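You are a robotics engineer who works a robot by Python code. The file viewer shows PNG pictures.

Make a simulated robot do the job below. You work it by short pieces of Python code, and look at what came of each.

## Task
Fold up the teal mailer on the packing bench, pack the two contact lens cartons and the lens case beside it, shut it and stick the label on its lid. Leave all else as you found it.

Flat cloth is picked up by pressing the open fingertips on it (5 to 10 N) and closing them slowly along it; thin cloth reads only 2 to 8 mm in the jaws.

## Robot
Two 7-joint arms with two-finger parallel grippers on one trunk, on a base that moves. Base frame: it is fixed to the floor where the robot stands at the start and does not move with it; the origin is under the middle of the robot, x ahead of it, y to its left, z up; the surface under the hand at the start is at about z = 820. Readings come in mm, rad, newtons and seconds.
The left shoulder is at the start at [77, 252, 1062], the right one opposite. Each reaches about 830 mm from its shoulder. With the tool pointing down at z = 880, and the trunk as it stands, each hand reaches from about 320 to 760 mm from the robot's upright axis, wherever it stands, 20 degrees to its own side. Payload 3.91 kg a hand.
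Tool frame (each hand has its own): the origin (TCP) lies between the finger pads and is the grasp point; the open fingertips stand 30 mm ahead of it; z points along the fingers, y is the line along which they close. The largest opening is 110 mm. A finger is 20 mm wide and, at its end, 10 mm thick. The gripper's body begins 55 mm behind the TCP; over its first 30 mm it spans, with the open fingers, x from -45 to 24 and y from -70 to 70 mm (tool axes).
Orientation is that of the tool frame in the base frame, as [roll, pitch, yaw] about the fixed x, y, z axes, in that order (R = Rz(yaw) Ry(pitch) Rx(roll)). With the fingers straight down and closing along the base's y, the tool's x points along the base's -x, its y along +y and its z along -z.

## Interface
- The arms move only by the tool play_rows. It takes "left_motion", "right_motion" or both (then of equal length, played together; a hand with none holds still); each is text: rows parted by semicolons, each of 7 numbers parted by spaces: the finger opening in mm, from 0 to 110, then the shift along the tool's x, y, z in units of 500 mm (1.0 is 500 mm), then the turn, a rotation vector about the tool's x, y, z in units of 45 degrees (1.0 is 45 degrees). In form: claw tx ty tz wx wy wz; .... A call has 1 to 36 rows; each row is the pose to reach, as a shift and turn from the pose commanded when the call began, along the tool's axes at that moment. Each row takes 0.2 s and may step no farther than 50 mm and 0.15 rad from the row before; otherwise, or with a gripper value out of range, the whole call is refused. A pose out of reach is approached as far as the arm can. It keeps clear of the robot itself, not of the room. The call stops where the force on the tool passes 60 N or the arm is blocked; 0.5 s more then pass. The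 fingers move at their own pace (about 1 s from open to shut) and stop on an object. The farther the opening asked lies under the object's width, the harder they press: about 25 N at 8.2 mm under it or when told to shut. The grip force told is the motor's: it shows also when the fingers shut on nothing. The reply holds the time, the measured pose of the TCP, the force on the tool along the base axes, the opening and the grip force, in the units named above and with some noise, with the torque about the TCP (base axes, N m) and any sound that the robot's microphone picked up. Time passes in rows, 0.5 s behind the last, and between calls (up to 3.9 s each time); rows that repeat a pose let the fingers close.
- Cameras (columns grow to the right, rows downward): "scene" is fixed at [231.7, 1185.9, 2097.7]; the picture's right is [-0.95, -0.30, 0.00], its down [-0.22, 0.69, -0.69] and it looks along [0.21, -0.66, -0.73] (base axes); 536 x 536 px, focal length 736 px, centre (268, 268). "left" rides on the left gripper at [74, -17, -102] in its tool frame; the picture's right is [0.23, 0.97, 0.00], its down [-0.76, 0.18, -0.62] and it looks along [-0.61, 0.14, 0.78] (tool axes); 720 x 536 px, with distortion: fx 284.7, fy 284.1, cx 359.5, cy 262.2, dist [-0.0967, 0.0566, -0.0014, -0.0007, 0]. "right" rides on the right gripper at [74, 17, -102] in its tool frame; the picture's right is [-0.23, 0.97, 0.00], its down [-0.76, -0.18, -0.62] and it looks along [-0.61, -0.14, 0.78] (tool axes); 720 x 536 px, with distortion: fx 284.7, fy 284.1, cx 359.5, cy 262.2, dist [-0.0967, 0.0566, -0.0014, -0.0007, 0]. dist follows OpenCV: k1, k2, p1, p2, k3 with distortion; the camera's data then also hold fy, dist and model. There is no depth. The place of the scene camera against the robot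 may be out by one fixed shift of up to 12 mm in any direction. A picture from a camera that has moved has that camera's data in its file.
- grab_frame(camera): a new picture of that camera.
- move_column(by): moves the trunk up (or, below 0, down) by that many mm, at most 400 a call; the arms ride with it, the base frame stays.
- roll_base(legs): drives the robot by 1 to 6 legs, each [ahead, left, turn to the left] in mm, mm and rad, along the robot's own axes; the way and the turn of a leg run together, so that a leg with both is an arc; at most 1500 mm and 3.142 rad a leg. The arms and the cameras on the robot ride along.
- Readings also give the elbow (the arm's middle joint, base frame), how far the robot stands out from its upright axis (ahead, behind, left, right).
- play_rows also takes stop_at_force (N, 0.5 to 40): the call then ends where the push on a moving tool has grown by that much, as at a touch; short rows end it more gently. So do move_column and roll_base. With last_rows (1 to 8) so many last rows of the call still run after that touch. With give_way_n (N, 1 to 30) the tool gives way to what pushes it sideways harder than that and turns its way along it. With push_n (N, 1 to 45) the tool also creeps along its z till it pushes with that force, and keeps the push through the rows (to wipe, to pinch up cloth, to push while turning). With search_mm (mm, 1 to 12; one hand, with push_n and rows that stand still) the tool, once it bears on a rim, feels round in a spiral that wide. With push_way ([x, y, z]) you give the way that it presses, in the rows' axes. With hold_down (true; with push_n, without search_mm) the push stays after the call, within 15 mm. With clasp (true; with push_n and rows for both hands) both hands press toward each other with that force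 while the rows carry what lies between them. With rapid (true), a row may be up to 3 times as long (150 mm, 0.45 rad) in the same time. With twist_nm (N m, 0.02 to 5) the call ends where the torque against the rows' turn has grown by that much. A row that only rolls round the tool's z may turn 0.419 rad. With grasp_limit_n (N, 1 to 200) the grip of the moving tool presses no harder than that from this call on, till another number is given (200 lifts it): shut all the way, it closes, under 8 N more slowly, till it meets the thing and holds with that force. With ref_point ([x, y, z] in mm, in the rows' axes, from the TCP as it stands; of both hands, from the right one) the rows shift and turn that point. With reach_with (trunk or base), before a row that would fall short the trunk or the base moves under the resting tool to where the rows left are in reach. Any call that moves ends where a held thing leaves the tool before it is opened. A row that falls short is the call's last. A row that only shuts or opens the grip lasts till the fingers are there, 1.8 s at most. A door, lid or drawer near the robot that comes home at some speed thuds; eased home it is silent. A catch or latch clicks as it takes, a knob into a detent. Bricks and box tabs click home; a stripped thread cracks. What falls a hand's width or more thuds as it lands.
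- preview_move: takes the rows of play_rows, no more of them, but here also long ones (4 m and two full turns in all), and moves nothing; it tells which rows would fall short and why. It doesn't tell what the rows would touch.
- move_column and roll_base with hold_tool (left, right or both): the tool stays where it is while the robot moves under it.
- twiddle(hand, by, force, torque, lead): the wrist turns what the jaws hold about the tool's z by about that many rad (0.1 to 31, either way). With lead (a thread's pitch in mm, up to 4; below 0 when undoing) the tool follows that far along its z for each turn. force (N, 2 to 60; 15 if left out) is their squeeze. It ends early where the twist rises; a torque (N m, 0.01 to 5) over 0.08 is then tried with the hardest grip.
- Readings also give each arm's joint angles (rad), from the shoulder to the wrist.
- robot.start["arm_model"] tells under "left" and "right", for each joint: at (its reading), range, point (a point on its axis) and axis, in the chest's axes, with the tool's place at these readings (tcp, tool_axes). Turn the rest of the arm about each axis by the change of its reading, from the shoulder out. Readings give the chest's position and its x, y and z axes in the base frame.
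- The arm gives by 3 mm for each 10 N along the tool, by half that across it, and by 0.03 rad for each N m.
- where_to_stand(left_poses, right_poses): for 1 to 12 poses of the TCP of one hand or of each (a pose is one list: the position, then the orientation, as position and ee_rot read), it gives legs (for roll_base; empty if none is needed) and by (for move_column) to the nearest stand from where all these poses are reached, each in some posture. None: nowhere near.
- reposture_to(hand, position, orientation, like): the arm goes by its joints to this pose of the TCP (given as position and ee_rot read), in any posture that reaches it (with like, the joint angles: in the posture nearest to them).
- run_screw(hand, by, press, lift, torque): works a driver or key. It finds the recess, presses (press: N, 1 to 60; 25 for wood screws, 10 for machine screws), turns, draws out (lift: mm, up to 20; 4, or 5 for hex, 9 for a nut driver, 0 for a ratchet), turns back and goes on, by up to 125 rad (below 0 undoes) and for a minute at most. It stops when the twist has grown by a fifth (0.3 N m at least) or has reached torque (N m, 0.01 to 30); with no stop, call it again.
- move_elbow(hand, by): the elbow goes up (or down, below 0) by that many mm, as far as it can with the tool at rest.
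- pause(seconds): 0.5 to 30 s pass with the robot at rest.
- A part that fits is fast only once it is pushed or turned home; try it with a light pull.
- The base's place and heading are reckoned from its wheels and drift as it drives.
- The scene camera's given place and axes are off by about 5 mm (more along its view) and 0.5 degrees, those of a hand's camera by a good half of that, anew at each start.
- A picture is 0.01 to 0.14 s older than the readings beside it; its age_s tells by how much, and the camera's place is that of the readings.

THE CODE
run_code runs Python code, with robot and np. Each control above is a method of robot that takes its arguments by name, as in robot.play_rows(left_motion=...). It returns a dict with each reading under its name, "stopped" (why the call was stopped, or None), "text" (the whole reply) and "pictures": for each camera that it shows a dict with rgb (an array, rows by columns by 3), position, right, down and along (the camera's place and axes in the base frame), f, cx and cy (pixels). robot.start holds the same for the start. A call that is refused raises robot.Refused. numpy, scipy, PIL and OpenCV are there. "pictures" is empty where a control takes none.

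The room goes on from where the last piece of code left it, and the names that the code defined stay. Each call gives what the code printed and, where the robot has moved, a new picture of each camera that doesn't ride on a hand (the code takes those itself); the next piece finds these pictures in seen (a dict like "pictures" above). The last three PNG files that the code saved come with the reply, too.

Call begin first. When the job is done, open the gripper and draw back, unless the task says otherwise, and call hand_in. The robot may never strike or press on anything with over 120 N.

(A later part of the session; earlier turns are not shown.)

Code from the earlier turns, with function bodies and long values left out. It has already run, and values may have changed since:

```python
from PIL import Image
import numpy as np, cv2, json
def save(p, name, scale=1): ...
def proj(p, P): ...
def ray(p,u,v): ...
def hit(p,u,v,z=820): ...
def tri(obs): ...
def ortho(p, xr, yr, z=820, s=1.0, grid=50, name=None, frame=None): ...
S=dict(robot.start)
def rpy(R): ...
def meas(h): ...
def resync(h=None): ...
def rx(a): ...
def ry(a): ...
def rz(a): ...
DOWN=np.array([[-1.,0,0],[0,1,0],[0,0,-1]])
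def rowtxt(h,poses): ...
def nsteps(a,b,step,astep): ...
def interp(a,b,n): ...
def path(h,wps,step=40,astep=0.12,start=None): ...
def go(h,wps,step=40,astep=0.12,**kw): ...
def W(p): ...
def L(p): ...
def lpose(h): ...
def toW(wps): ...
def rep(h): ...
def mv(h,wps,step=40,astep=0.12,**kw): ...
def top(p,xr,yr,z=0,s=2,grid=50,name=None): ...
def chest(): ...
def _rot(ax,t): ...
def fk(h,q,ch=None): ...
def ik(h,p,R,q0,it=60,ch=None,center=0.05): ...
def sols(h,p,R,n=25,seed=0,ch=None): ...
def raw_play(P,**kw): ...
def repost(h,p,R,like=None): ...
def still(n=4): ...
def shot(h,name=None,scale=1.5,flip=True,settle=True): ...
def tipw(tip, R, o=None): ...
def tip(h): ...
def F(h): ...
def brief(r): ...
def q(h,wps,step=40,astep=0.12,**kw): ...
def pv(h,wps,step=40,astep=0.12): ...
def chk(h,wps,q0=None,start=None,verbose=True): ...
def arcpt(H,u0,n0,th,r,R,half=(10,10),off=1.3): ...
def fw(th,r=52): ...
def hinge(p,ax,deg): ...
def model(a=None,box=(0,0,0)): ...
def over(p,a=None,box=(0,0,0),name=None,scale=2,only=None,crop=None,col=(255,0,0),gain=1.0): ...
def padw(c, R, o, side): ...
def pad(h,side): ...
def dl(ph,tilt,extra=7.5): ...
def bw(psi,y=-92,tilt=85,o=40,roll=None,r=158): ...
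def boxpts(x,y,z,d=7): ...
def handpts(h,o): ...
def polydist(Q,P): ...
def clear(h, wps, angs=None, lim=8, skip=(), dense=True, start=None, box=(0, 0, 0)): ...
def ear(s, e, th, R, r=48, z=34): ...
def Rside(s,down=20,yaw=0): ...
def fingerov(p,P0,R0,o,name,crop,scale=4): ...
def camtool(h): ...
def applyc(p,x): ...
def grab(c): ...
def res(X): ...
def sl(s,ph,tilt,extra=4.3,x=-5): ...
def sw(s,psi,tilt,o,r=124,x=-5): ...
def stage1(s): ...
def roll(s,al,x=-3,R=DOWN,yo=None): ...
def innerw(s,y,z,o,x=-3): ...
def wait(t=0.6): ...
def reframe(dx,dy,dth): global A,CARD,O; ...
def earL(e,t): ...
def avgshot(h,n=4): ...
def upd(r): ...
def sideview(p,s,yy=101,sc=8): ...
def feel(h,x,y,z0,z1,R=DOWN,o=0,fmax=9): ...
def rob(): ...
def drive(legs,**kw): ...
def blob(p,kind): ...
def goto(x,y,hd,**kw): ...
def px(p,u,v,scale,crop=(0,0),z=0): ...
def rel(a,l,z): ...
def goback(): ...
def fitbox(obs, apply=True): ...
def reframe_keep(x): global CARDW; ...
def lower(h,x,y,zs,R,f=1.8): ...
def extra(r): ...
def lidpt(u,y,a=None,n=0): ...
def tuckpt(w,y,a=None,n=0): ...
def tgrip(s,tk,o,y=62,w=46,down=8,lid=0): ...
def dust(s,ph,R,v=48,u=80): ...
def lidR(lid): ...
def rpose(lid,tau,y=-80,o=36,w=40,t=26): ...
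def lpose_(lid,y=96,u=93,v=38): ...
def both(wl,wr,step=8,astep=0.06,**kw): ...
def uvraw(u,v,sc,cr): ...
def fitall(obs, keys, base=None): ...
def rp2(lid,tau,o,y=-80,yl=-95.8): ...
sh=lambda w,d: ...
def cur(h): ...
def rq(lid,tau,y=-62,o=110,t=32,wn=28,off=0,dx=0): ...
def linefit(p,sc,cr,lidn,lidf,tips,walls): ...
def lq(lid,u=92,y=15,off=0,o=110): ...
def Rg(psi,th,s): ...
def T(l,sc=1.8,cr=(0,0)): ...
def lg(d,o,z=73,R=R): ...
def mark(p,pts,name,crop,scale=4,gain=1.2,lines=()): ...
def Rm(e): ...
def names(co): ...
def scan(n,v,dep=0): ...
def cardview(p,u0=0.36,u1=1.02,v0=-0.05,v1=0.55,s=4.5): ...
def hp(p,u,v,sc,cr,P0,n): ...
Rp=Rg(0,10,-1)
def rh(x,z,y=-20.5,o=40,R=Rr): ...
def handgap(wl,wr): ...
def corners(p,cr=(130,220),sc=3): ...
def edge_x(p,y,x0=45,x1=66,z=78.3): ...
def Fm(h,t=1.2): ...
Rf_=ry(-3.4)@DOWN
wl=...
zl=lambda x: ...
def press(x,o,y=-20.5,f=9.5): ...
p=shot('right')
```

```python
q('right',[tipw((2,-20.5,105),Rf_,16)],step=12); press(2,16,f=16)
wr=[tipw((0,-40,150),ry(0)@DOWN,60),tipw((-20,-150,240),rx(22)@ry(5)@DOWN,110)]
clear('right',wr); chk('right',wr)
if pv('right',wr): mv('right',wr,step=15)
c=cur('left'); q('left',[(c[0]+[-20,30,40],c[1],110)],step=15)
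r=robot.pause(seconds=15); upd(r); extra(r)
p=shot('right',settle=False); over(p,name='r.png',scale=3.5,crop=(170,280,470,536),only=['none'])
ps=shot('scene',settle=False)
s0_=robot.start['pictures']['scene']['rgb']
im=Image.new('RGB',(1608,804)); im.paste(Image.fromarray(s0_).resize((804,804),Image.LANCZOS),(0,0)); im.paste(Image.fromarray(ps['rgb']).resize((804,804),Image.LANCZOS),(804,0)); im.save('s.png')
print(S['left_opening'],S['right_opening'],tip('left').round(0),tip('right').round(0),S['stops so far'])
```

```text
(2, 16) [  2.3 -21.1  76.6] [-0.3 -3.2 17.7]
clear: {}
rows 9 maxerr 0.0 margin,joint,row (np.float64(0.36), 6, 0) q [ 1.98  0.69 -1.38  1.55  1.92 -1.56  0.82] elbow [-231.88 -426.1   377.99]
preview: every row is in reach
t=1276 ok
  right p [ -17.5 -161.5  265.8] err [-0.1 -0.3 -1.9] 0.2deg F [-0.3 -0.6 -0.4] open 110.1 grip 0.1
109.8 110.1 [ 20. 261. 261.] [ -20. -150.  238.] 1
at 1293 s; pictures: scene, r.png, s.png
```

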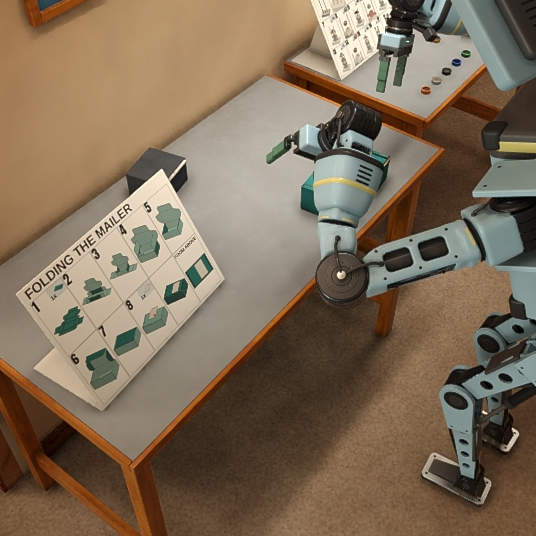

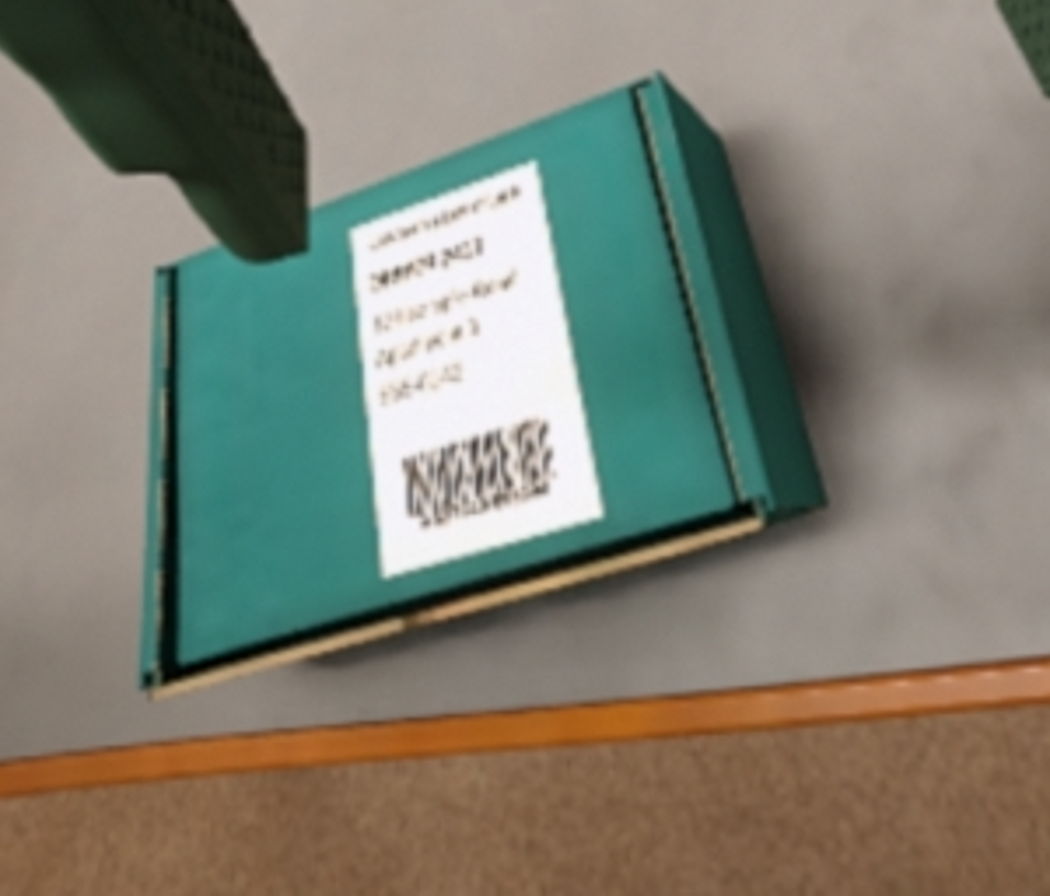

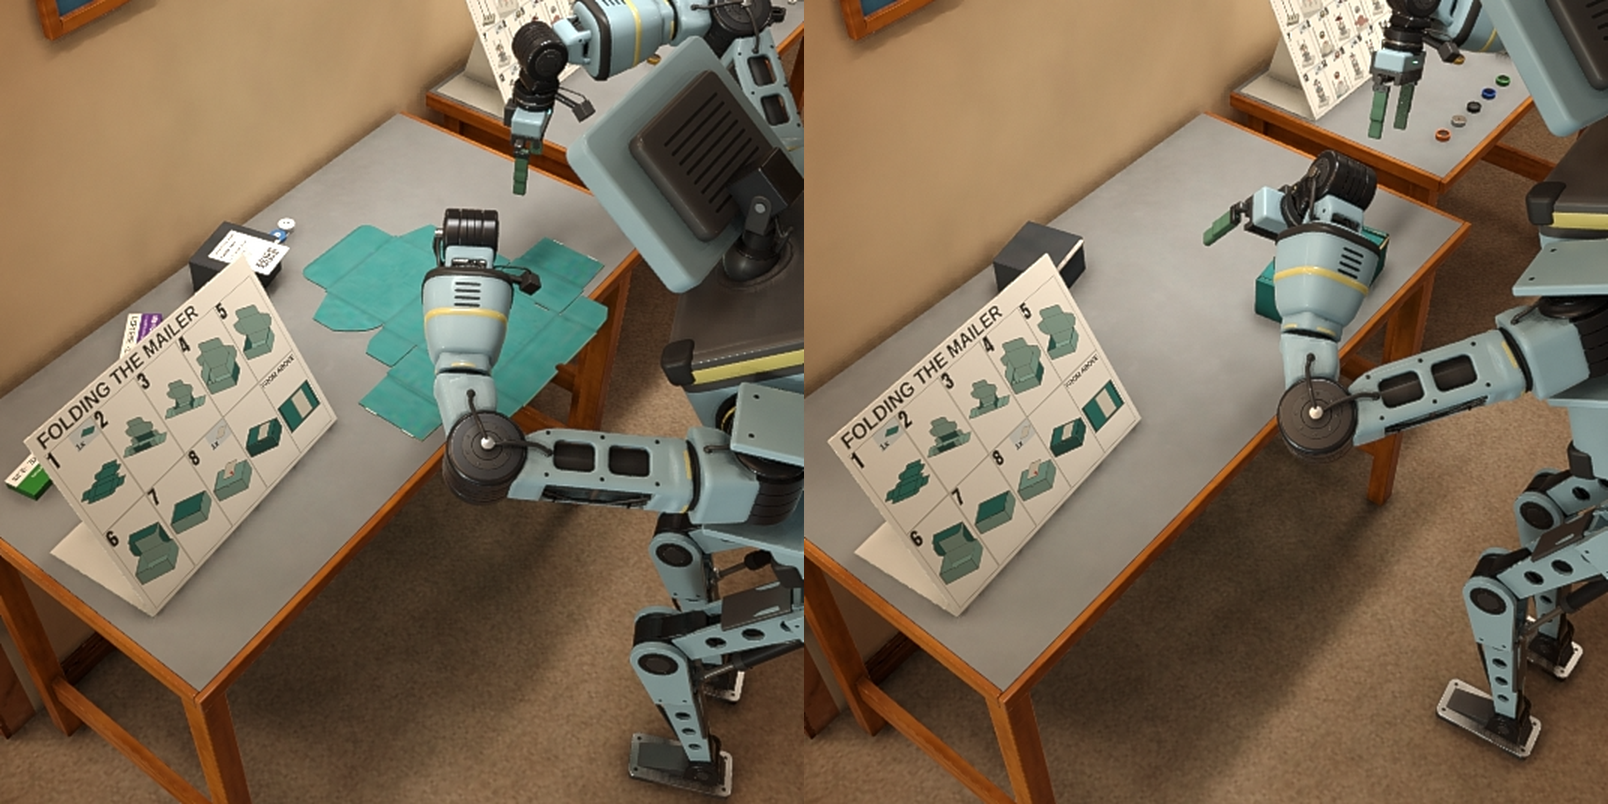

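Request:
hand_in()

```text
Handed in.
```

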